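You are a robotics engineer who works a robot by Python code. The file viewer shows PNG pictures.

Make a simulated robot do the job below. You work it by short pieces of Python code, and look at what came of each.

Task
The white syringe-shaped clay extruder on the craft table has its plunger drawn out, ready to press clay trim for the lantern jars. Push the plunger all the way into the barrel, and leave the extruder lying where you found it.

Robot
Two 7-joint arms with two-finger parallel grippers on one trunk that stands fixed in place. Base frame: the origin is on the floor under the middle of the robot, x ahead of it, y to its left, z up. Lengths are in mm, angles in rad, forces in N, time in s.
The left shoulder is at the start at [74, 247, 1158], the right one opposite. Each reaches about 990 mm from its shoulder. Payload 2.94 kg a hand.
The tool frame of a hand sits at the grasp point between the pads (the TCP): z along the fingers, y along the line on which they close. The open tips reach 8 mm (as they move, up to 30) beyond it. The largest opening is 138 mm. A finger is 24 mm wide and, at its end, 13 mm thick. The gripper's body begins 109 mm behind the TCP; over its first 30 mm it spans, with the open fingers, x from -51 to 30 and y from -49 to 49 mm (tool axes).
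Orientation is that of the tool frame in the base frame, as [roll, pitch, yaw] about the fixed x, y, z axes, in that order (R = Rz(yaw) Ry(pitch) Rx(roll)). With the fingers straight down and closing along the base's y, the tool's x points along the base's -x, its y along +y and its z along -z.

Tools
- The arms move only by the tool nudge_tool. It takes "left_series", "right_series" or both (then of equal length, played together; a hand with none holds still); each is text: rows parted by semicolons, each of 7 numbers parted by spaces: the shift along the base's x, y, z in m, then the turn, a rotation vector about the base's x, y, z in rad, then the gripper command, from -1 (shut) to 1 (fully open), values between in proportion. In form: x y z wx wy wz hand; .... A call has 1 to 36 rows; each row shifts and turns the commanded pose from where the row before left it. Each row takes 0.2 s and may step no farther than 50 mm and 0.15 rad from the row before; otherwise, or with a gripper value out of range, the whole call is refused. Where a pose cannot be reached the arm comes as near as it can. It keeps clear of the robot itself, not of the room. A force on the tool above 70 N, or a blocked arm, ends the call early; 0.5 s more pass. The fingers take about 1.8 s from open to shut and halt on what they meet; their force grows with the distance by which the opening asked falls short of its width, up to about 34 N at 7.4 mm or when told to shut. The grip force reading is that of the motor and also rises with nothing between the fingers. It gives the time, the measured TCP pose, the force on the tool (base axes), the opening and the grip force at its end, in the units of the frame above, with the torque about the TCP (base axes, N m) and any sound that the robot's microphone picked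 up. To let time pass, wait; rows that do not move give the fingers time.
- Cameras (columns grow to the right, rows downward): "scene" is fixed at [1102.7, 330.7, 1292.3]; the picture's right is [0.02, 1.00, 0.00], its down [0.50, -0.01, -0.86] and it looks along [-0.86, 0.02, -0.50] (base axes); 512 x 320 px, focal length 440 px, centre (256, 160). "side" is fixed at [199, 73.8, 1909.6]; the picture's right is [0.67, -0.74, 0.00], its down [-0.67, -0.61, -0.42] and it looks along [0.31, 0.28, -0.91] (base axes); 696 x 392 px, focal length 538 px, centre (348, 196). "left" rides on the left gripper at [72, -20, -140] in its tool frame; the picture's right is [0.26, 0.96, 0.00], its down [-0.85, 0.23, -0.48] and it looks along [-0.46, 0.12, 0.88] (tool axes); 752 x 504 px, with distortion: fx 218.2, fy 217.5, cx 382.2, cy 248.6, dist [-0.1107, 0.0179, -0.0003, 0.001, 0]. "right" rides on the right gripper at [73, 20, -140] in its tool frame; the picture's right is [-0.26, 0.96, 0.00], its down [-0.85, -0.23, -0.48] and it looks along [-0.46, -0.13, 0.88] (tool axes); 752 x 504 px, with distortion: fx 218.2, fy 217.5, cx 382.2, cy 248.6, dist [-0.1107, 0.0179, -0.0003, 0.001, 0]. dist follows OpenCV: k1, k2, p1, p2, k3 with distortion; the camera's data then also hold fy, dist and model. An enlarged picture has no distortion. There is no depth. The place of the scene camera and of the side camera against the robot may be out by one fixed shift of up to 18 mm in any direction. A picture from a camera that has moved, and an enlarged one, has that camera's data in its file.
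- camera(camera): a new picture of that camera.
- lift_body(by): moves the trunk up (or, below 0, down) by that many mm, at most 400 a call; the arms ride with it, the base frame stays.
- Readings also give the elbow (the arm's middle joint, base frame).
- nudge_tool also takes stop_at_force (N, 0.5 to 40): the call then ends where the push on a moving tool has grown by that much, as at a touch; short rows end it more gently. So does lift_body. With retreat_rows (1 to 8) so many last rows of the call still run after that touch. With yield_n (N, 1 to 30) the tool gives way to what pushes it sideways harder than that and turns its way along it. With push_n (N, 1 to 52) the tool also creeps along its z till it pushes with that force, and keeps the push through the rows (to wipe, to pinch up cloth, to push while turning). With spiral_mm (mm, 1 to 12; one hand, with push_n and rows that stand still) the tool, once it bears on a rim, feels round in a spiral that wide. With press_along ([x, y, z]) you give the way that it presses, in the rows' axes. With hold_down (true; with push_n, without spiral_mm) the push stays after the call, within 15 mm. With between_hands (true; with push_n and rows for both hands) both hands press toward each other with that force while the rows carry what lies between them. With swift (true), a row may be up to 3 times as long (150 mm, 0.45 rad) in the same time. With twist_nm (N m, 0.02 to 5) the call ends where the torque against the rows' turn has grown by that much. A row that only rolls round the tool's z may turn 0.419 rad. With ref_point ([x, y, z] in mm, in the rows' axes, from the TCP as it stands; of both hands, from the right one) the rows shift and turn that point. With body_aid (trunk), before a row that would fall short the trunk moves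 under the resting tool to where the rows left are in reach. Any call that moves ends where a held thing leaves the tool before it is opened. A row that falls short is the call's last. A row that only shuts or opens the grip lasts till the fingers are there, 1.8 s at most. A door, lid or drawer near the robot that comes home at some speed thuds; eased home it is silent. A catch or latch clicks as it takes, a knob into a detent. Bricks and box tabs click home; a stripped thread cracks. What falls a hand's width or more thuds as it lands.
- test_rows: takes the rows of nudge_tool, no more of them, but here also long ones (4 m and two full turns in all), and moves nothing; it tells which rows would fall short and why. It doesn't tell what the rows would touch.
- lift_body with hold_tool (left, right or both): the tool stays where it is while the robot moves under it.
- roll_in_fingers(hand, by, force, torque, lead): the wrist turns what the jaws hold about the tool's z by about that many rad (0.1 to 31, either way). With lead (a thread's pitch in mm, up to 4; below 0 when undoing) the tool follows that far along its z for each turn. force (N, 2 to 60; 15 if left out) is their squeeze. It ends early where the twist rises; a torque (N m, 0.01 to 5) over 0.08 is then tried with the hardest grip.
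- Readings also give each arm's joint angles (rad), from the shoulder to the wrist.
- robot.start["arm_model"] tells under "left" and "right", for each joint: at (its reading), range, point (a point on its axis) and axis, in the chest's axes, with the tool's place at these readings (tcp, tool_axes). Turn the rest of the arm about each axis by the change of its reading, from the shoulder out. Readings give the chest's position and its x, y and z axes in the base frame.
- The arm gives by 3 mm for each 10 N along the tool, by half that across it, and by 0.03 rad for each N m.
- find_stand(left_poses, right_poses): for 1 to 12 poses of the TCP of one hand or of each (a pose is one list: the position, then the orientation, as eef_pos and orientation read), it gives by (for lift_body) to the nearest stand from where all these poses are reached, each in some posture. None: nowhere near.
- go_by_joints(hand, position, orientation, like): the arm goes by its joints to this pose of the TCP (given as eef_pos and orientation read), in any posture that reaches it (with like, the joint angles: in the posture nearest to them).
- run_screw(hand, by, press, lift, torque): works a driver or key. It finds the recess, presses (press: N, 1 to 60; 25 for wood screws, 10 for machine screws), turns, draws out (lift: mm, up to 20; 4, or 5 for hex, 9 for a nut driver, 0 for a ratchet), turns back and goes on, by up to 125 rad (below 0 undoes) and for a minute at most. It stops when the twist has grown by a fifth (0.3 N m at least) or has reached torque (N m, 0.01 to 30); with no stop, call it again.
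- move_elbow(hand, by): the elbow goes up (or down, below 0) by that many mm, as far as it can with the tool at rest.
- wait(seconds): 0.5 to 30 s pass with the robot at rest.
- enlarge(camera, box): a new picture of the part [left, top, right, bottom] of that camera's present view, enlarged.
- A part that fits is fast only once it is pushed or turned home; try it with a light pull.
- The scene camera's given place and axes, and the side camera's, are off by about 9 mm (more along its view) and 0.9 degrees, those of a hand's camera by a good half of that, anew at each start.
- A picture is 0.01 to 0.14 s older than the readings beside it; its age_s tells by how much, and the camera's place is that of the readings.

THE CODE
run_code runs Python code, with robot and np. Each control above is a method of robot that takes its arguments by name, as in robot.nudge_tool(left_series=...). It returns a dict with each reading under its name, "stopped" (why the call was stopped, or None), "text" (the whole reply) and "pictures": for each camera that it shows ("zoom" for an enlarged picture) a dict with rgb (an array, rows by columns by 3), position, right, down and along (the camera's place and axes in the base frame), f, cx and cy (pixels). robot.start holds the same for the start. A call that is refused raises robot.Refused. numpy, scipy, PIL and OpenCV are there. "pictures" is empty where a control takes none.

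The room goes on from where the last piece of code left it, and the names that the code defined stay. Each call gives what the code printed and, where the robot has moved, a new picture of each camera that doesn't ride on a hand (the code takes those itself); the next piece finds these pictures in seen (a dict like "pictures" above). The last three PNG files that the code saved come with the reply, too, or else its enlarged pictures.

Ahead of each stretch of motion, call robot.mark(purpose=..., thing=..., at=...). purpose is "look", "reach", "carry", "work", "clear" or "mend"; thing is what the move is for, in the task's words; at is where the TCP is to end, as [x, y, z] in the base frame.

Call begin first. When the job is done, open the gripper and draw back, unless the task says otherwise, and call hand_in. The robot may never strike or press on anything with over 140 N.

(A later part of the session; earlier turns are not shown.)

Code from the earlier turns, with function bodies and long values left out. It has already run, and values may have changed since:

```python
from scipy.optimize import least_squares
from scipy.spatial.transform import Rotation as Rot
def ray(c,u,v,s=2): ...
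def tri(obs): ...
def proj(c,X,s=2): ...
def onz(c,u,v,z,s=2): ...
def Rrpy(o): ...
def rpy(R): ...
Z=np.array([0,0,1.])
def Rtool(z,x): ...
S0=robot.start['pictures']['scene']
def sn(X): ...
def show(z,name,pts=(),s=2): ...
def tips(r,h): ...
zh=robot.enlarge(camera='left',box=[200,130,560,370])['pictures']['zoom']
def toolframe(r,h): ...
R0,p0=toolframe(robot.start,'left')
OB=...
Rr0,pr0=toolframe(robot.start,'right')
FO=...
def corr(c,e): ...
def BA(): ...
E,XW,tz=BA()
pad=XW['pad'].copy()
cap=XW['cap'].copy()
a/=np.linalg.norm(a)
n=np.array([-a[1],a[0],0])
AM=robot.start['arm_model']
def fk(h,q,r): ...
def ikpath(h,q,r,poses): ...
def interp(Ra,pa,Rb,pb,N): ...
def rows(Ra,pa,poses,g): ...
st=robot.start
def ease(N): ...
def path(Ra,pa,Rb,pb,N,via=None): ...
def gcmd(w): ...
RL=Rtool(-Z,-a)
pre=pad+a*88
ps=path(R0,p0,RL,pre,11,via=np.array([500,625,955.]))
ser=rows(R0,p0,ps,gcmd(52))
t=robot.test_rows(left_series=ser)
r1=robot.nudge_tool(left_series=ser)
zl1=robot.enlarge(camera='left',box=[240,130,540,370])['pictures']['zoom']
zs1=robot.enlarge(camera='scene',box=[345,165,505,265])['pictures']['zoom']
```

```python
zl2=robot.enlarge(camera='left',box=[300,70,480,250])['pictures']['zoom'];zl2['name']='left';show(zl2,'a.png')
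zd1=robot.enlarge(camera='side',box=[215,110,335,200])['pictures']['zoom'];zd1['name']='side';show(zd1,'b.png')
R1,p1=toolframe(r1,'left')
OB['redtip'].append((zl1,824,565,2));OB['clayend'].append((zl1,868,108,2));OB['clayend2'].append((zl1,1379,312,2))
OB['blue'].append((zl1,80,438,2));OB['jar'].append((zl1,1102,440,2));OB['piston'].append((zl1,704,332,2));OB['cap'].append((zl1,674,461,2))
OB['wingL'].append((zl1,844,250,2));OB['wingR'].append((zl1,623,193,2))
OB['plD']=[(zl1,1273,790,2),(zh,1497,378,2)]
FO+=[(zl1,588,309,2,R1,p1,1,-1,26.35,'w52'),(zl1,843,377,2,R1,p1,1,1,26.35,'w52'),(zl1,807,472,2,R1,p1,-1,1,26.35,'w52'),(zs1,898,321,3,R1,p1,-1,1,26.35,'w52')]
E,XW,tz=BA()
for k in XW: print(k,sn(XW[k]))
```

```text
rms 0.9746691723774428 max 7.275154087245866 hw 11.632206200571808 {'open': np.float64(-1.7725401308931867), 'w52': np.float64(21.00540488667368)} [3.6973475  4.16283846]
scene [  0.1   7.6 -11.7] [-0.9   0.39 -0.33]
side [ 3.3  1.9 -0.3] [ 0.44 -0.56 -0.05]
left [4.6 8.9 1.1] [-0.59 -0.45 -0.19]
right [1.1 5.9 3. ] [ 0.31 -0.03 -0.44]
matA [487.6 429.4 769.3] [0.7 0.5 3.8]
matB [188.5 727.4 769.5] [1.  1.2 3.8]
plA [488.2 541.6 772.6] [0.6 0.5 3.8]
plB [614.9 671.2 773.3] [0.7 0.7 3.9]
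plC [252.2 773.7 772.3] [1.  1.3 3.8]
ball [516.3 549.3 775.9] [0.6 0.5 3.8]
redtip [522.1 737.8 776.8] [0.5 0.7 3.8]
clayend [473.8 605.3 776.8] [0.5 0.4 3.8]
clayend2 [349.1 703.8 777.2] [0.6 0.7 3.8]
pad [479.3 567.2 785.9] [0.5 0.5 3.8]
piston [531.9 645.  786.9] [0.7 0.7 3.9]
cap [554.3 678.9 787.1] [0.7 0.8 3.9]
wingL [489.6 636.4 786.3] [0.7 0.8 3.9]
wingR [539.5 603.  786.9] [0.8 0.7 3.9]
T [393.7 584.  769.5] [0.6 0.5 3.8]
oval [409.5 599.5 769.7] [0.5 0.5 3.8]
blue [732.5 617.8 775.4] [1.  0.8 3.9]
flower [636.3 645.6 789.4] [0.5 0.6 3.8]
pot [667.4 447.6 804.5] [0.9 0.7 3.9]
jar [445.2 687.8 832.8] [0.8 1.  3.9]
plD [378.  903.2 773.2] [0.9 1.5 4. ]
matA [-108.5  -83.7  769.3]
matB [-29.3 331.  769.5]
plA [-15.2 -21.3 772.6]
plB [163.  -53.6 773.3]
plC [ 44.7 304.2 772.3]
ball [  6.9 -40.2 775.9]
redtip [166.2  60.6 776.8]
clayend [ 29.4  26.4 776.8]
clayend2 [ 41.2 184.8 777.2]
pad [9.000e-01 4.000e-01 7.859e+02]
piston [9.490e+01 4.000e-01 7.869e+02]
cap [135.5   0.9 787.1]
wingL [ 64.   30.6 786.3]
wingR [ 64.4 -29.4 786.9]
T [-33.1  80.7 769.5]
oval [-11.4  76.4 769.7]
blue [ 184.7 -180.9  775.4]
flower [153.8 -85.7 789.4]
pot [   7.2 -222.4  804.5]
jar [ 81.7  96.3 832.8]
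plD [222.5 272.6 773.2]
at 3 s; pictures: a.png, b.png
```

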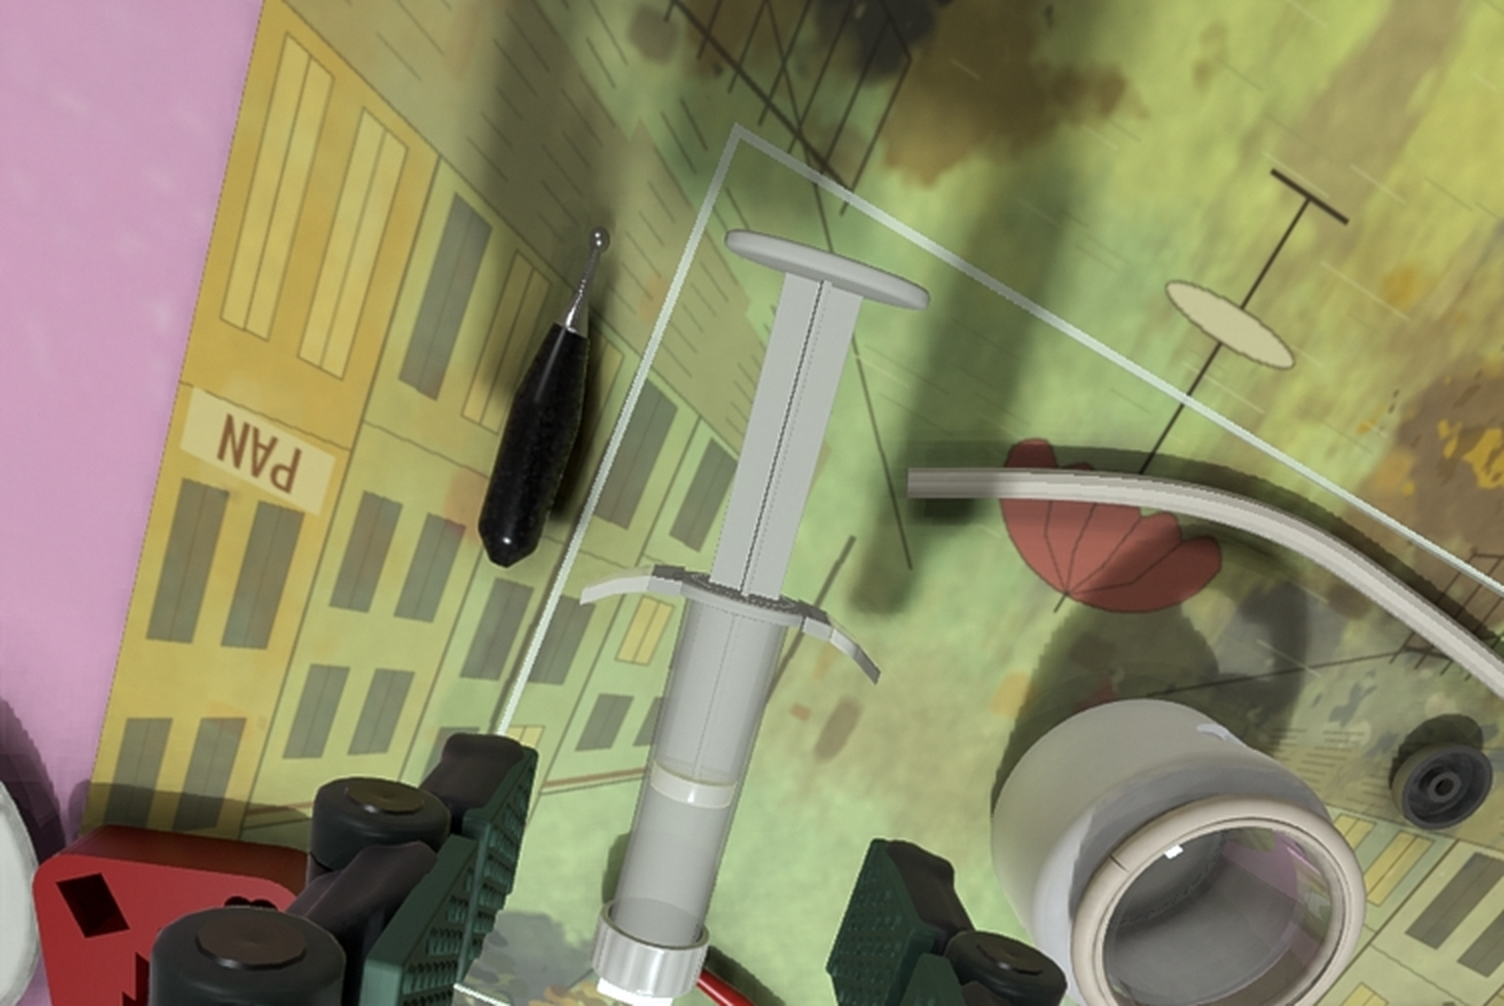

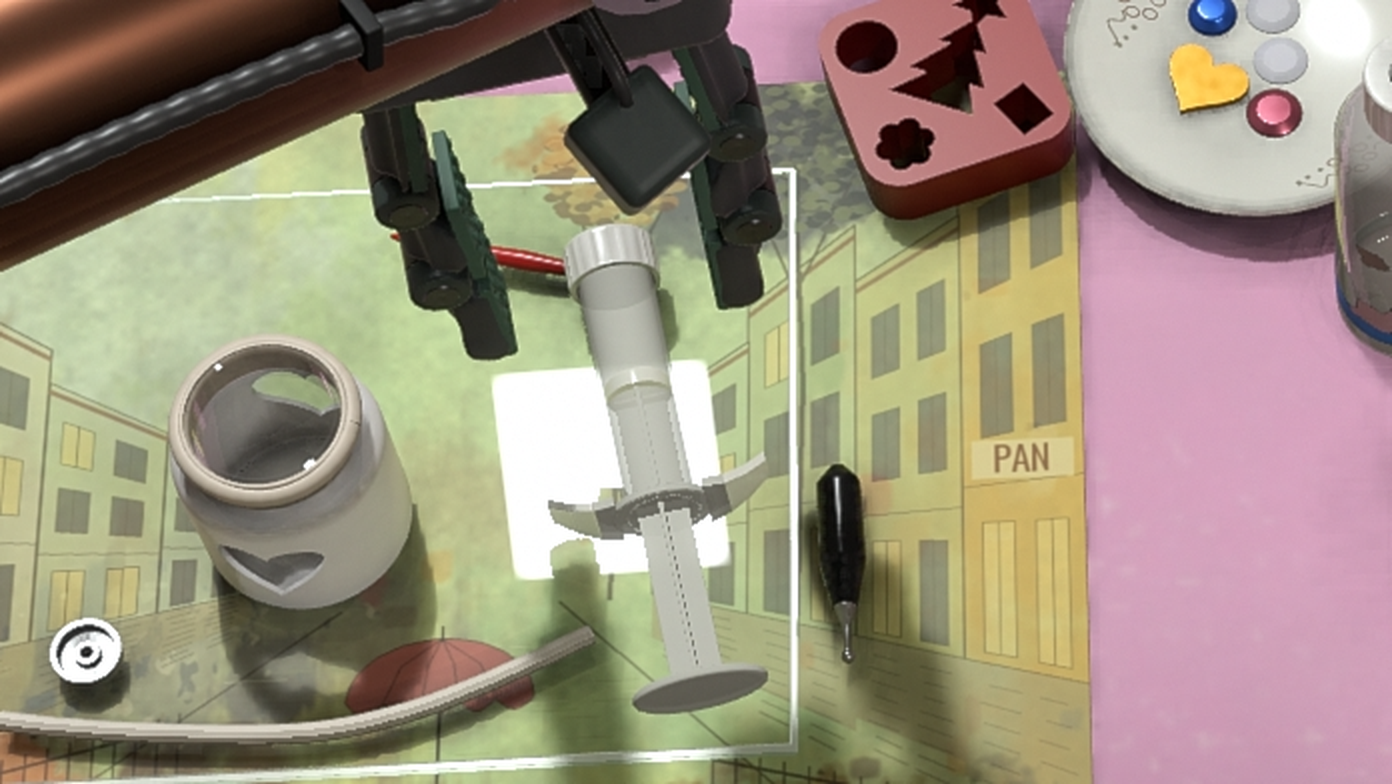

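```python
FO[-1]=(zs1,920,326,3,R1,p1,-1,1,26.35,'w52')
FO+=[(zl2,537,751,2,R1,p1,1,-1,26.35,'w52'),(zl2,877,839,2,R1,p1,1,1,26.35,'w52'),(zl2,827,968,2,R1,p1,-1,1,26.35,'w52'),
     (zd1,517,353,2,R1,p1,1,1,26.35,'w52'),(zd1,718,308,2,R1,p1,1,-1,26.35,'w52')]
OB['plA'].append((zl2,737,126,2));OB['ball'].append((zl2,599,238,2));OB['pad'].append((zl2,828,268,2));OB['T'].append((zl2,1310,196,2));OB['oval'].append((zl2,1230,324,2))
E,XW,tz=BA()
for k in ('pad','wingL','wingR','piston','cap','plA','plB'): print(k,sn(XW[k]))
print('tcp',sn(p1))
def cz(z): return corr(z,E[z['name']])
tp=[p1+R1@np.array([x*11.7,y*26.35,tz['w52']]) for x in(-1,1) for y in(-1,1)]
show(cz(zs1),'a.png',tp+[XW[k] for k in XW],s=3);show(cz(zl2),'b.png',tp+[XW[k] for k in XW])
c=cz(zl2)
for nm,uv in dict(bl=(668,700),br=(762,720),padl=(724,238),padr=(931,301),wl=(581,601),wr=(878,682),fl=(740,608)).items(): print(nm,sn(onz(c,*uv,XW['piston'][2])))
```

```text
rms 0.8316201879089118 max 4.847718262817254 hw 11.764569409357293 {'open': np.float64(-2.145043104518326), 'w52': np.float64(21.53949768828413)} [3.68438615 3.80336073]
scene [  0.3   7.3 -12. ] [-0.9   0.37 -0.33]
side [ 3.9  1.3 -0. ] [ 0.43 -0.59 -0.06]
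left [4.4 9.1 1. ] [-0.62 -0.43 -0.2 ]
right [1.3 5.9 3.1] [ 0.32  0.   -0.41]
matA [487.8 429.4 769.8] [0.6 0.5 3.7]
matB [188.8 727.3 770. ] [1.  1.1 3.8]
plA [488.3 541.6 773.1] [0.5 0.4 3.7]
plB [615.  671.1 773.8] [0.7 0.7 3.8]
plC [252.4 773.5 772.8] [1.  1.2 3.8]
ball [516.4 549.3 776.4] [0.5 0.4 3.7]
redtip [522.2 737.7 777.3] [0.5 0.6 3.7]
clayend [474.  605.3 777.3] [0.5 0.4 3.7]
clayend2 [349.4 703.8 777.7] [0.5 0.6 3.8]
pad [479.6 567.3 786.4] [0.5 0.4 3.7]
piston [532.1 645.  787.4] [0.6 0.7 3.8]
cap [554.4 678.9 787.6] [0.7 0.8 3.9]
wingL [489.8 636.4 786.8] [0.6 0.7 3.9]
wingR [539.7 603.1 787.4] [0.7 0.7 3.9]
T [394.  583.9 770. ] [0.5 0.4 3.7]
oval [409.7 599.4 770.3] [0.5 0.4 3.7]
blue [732.6 618.  775.8] [0.9 0.8 3.9]
flower [636.4 645.6 789.9] [0.5 0.6 3.7]
pot [667.5 447.7 804.9] [0.8 0.7 3.9]
jar [445.4 687.7 833.2] [0.8 1.  3.9]
plD [378.2 903.  773.7] [0.8 1.4 4. ]
pad [1.200e+00 2.000e-01 7.864e+02]
wingL [ 64.1  30.5 786.8]
wingR [ 64.5 -29.5 787.4]
piston [9.490e+01 3.000e-01 7.874e+02]
cap [135.5   0.8 787.6]
plA [-15.2 -21.3 773.1]
plB [163.1 -53.7 773.8]
tcp [9.000e+01 1.000e-01 8.691e+02]
bl [ 79.9  -8.6 787.4]
br [ 78.7  11.  787.4]
padl [  2.1 -18.6 787.4]
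padr [  1.4  18.4 787.4]
wl [ 65.8 -29.7 787.4]
wr [ 65.2  31.4 787.4]
fl [5.880e+01 6.000e-01 7.874e+02]
at 3 s; pictures: a.png, b.png
```

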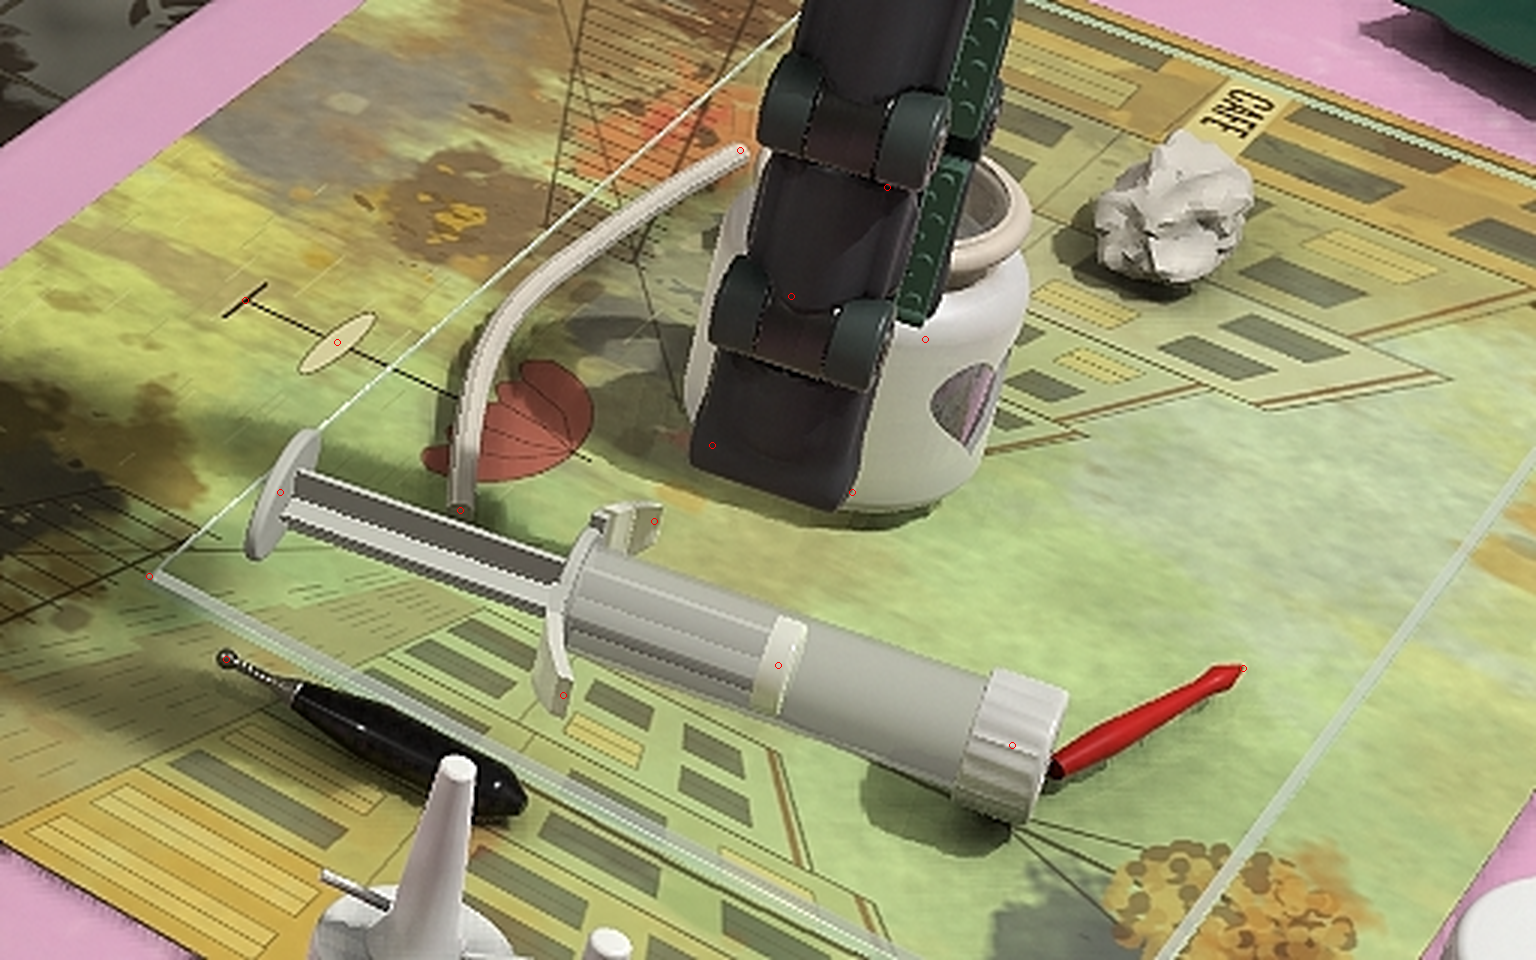

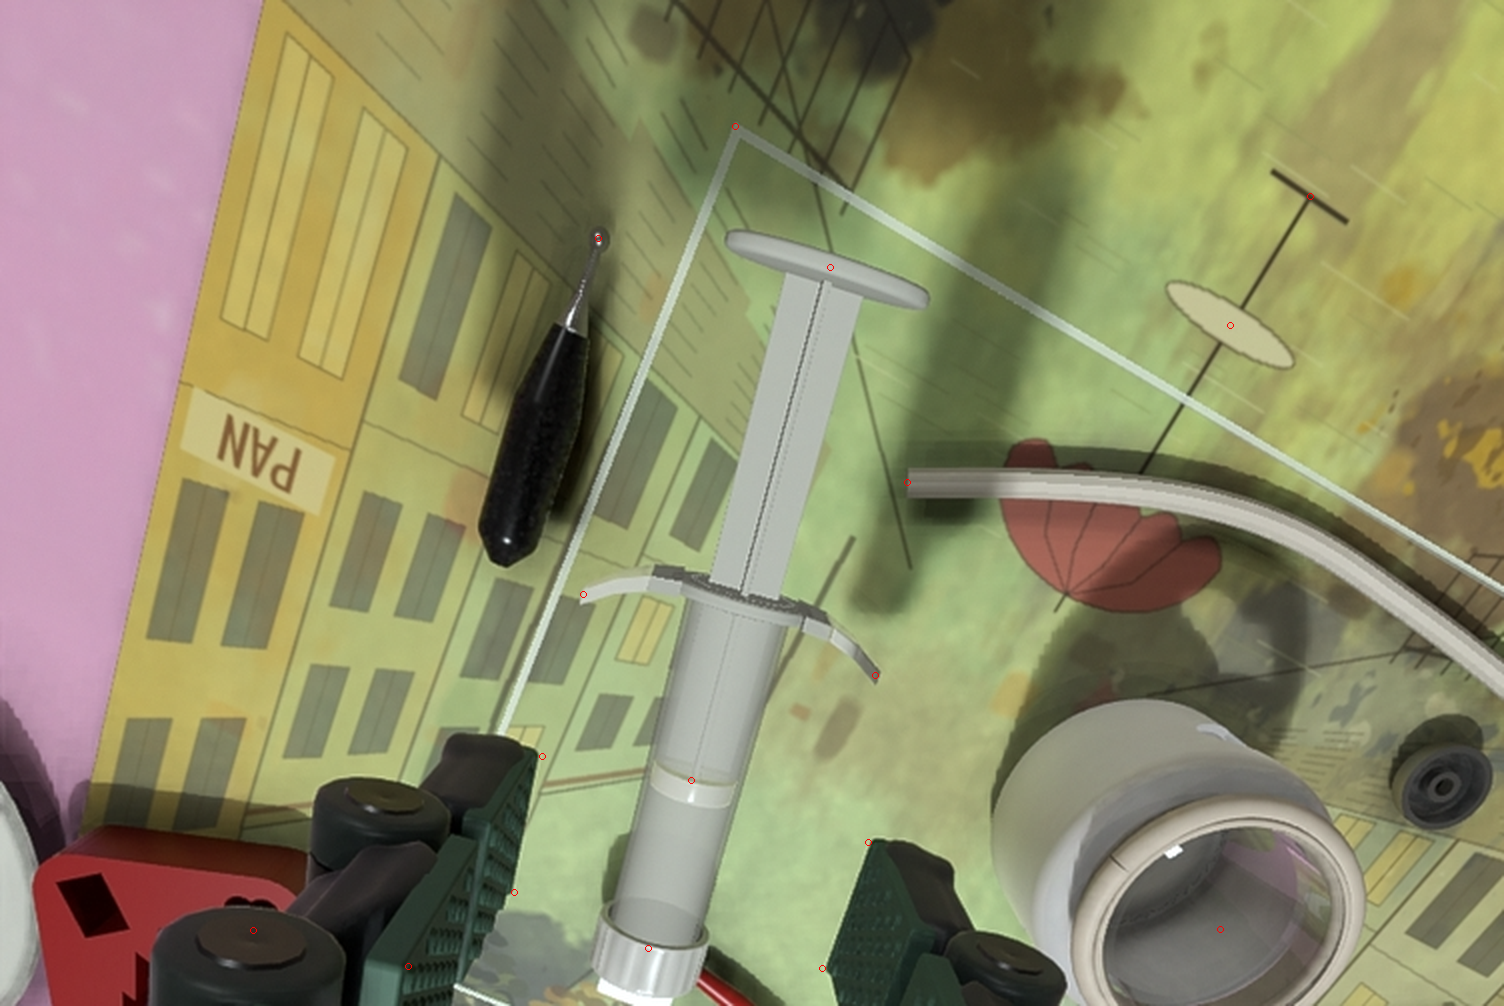

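```python
G=pad+a*86+n*0.4;G[2]=801.5
robot.mark(purpose='reach',thing='barrel of the clay extruder',at=[float(v) for v in G])
ps=path(R1,p1,R1,G,6)
ser=rows(R1,p1,ps,[gcmd(w) for w in (52,48,44,42,42,42)])+'; 0 0 0 0 0 0 -1'
r2=robot.nudge_tool(left_series=ser);print(r2['text'])
z=robot.enlarge(camera='left',box=[260,110,500,350])['pictures']['zoom'];z['name']='left';zl3=z;show(z,'a.png')
z=robot.enlarge(camera='scene',box=[345,165,505,265])['pictures']['zoom'];z['name']='scene';zs3=z;show(z,'b.png',s=3)
```

```text
t: 5.9
left_eef_pos: [526.9, 634.1, 801.4]
left_orientation: [3.14, -0.005, -2.165]
left_force: [-0.7, 0.0, -0.1]
left_torque: [0.04, -0.01, -0.01]
left_grip_width: 21.5
left_finger_force: 33.8
left_joint angles: [0.799, 1.559, -0.99, 1.562, 1.635, -1.243, 1.176]
left_elbow: [184.7, 605.8, 1171.5]
right_eef_pos: [503.9, 82.8, 1033.7]
right_orientation: [-3.139, 0.0, -3.139]
right_force: [-0.3, 0.0, -0.4]
right_torque: [-0.03, -0.02, -0.03]
right_grip_width: 137.8
right_finger_force: 0.0
right_joint angles: [1.831, 0.518, -1.257, 1.428, -1.37, 1.649, -1.838]
right_elbow: [448.2, -259.6, 1256.4]
left joints allow a turn about the tool's z of: [4.189, -1.745]
trunk travel left (down, up): [-325.0, 409.0]
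chest position: [36.3, 0.1, 1157.1]
chest axes: [[0.9949, -0.0001, -0.1009], [0.0, 1.0, -0.0007], [0.1009, 0.0007, 0.9949]]
at 6 s; pictures: scene, side, a.png, b.png
```

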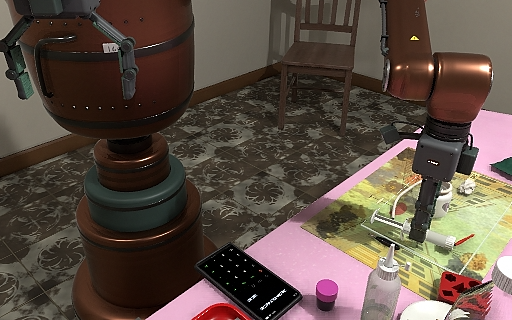

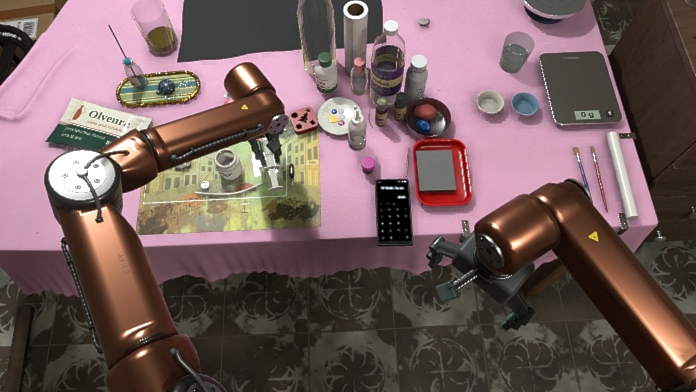

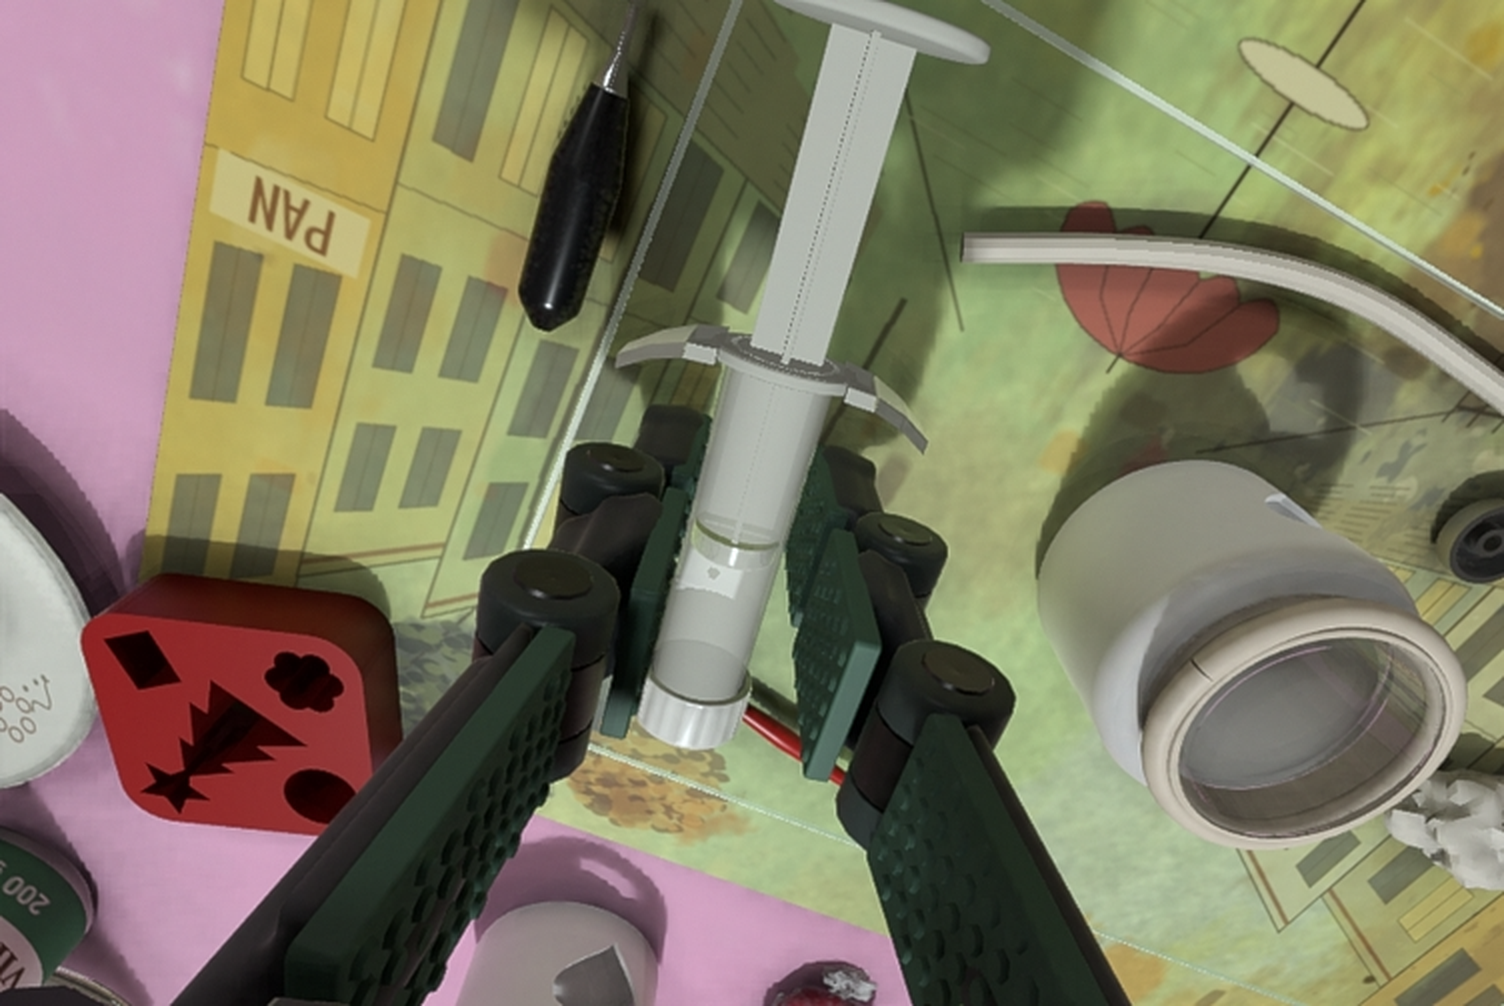

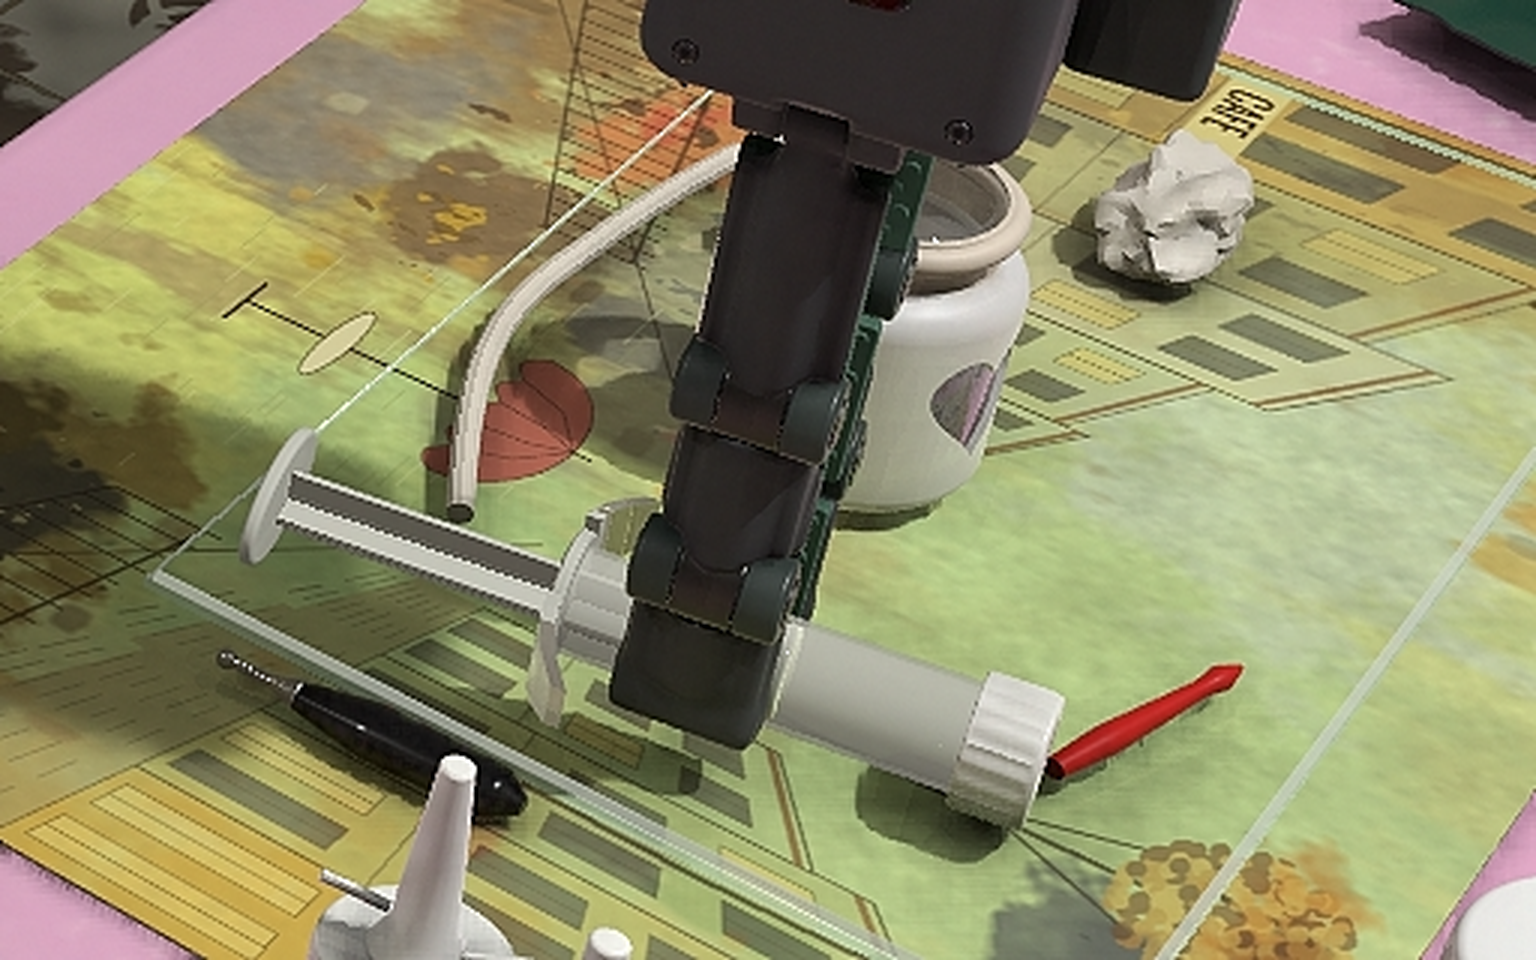

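```python
R2,p2=toolframe(r2,'left');Rr2,pr2=toolframe(r2,'right')
zq=robot.enlarge(camera='left',box=[320,70,480,230])['pictures']['zoom'];zq['name']='left';show(zq,'a.png')
def plan(W,yawd,th,roll,gap=28):
    W=np.array(W,float);Rz=Rot.from_rotvec([0,0,np.radians(yawd)]).as_matrix();aw=Rz@a;nw=Rz@n
    t=np.radians(th);z=aw*np.cos(t)-Z*np.sin(t);u=aw*np.sin(t)+Z*np.cos(t)
    R=Rtool(z,-u*np.cos(np.radians(roll))+nw*np.sin(np.radians(roll)))
    padw=W-aw*84-Z*14.4
    lead=z*17+u*7.5+aw*5.5
    pA=padw-aw*gap-lead;pB=padw+aw*56-lead
    N=16
    via=np.array([p2[0],p2[1],W[2]+15])
    pl=path(R2,p2,Rz@R2,W,N,via=via)
    pr=path(Rr2,pr2,R,pA,N)
    return pl,pr,R,pA,pB,aw,Rz@R2,W
for args in (((505,480,900),0,30,90),((515,480,900),8,30,90),((520,470,900),12,30,90),((505,480,900),0,35,90)):
    pl,pr,R,pA,pB,aw,RW,W=plan(*args)
    pr2_=pr+interp(R,pA,R,pB,4);pl2=pl+[pl[-1]]*4
    q,e=ikpath('right',r2['right_joint angles'],r2,pr2_)
    t=robot.test_rows(left_series=rows(R2,p2,pl2,-1),right_series=rows(Rr2,pr2,pr2_,-1))
    print(args,pA.round(0),q.round(2),round(e,1),fk('right',q,r2)[2][3].round(0),t['text'])
```

```text
((505, 480, 900), 0, 30, 90) [429. 367. 888.] [ 1.45 -0.09 -1.25  1.35 -2.72  0.88 -0.57] 0.0 [ 404.  -91. 1060.] every row is in reach
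((515, 480, 900), 8, 30, 90) [455. 358. 888.] [ 1.41 -0.03 -1.21  1.29 -2.54  0.7  -0.87] 0.0 [ 410. -114. 1049.] every row is in reach
((520, 470, 900), 12, 30, 90) [469. 344. 888.] [ 1.38  0.01 -1.2   1.28 -2.4   0.62 -1.05] 0.0 [ 415. -132. 1044.] every row is in reach
((505, 480, 900), 0, 35, 90) [429. 368. 889.] [ 1.53 -0.09 -1.26  1.29 -2.55  0.89 -0.62] 0.0 [ 407.  -80. 1086.] every row is in reach
at 6 s; pictures: scene, side, a.png
```

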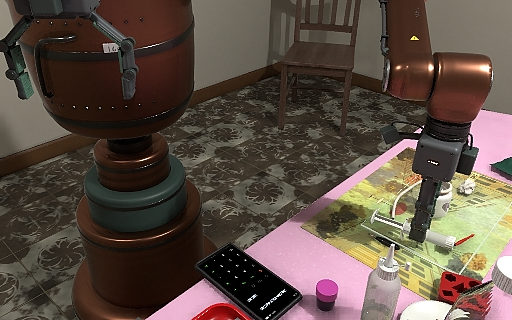

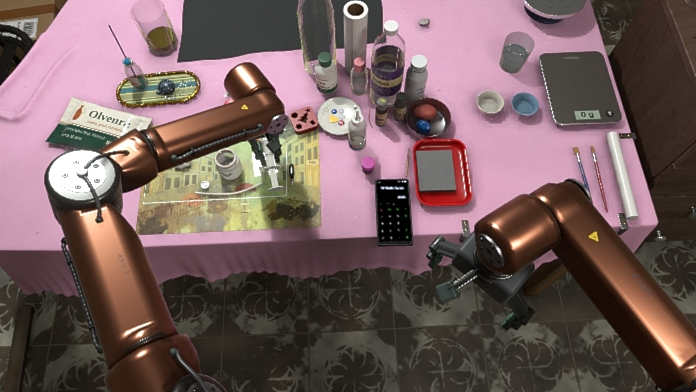

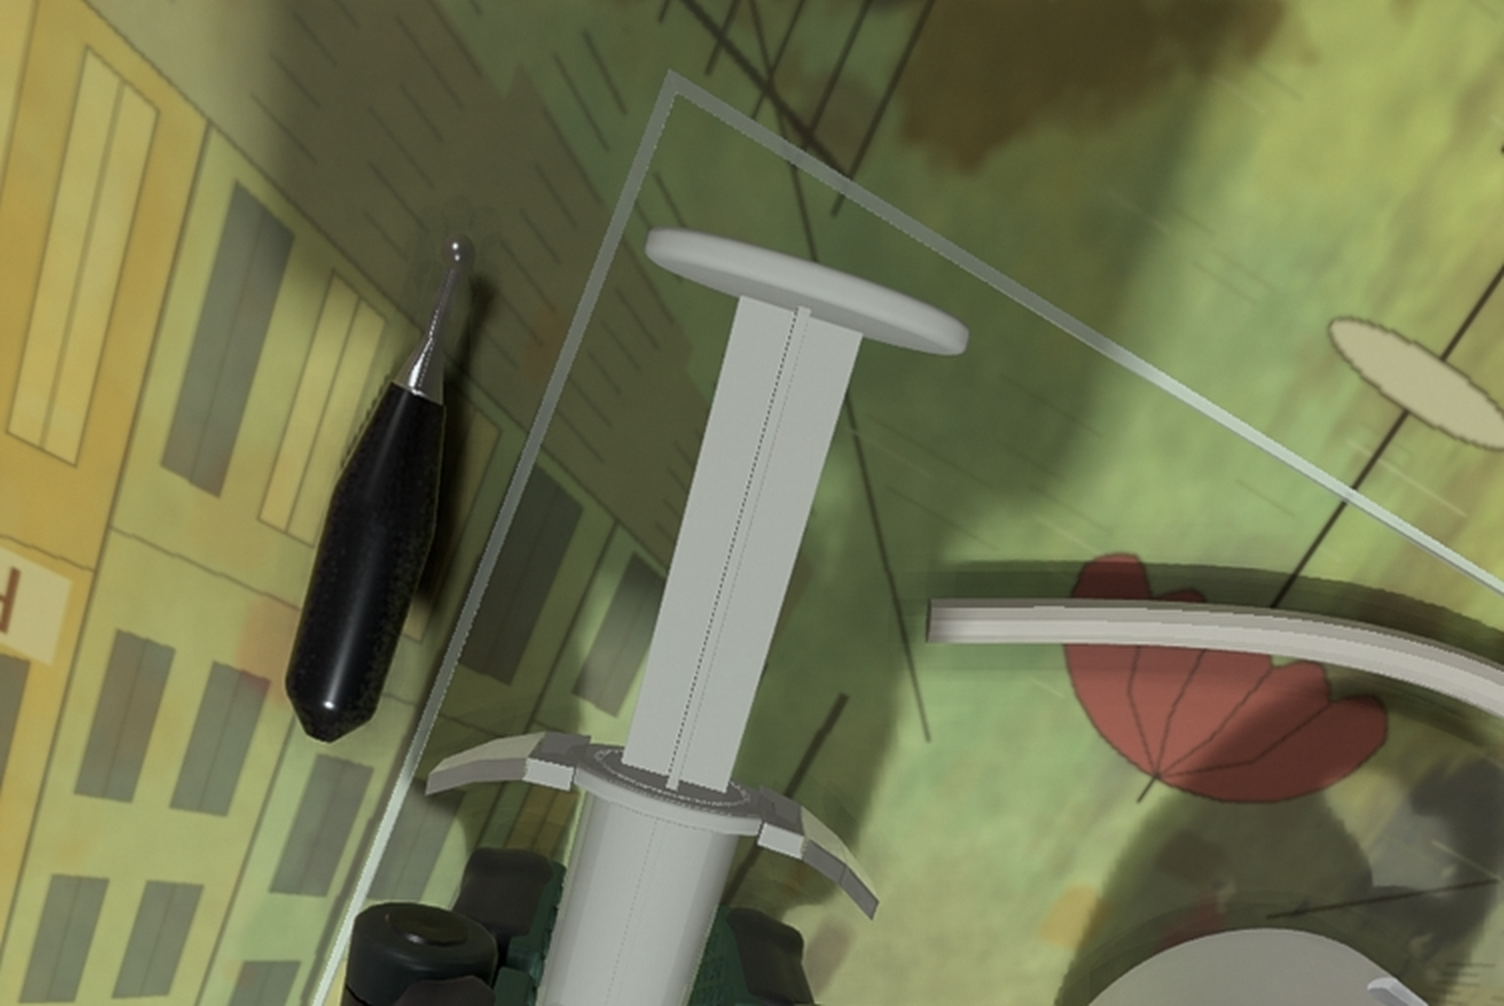

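```python
pl,pr,RP,pA,pB,aw,RW,W=plan((515,480,900),8,30,90)
robot.mark(purpose='carry',thing='clay extruder, to where the right hand can push its plunger',at=[float(v) for v in W])
r3=robot.nudge_tool(left_series=rows(R2,p2,pl,-1),right_series=rows(Rr2,pr2,pr,-1));print(r3['text'])
def zoom(cam,box):
    z=robot.enlarge(camera=cam,box=[int(b) for b in box])['pictures']['zoom'];z['name']=cam;return z
R3,p3=toolframe(r3,'left');Rr3,pr3=toolframe(r3,'right')
zl4=zoom('left',[280,40,520,300]);show(zl4,'a.png')
u,v=proj(cz(S0),p3-aw*60-Z*14,1);zs4=zoom('scene',[u-70,v-45,u+70,v+45]);show(zs4,'b.png',s=3)
zr4=zoom('right',[260,170,500,370]);show(zr4,'c.png')
```

```text
t: 10.3
left_eef_pos: [515.1, 482.9, 899.6]
left_orientation: [3.138, 0.001, -2.027]
left_force: [-0.6, -0.1, -0.2]
left_torque: [-0.02, 0.0, -0.01]
left_grip_width: 21.5
left_finger_force: 34.2
left_joint angles: [0.918, 1.632, -0.88, 2.007, 1.644, -1.424, 1.744]
left_elbow: [180.2, 605.8, 1207.4]
right_eef_pos: [454.8, 357.9, 888.0]
right_orientation: [2.097, -0.002, 2.687]
right_force: [-1.2, -0.8, 0.1]
right_torque: [-0.01, 0.04, 0.0]
right_grip_width: 0.0
right_finger_force: 26.4
right_joint angles: [1.344, 0.155, -1.244, 1.669, -2.639, 0.843, -0.712]
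right_elbow: [427.3, -187.2, 1038.4]
left joints allow a turn about the tool's z of: [4.712, -1.222]
right joints allow a turn about the tool's z of: [2.094, -3.491]
trunk travel left (down, up): [-325.0, 409.0]
chest position: [36.3, 0.1, 1157.1]
chest axes: [[0.9949, -0.0001, -0.1008], [0.0, 1.0, -0.0007], [0.1008, 0.0007, 0.9949]]
at 10 s; pictures: scene, side, a.png, b.png, c.png
```

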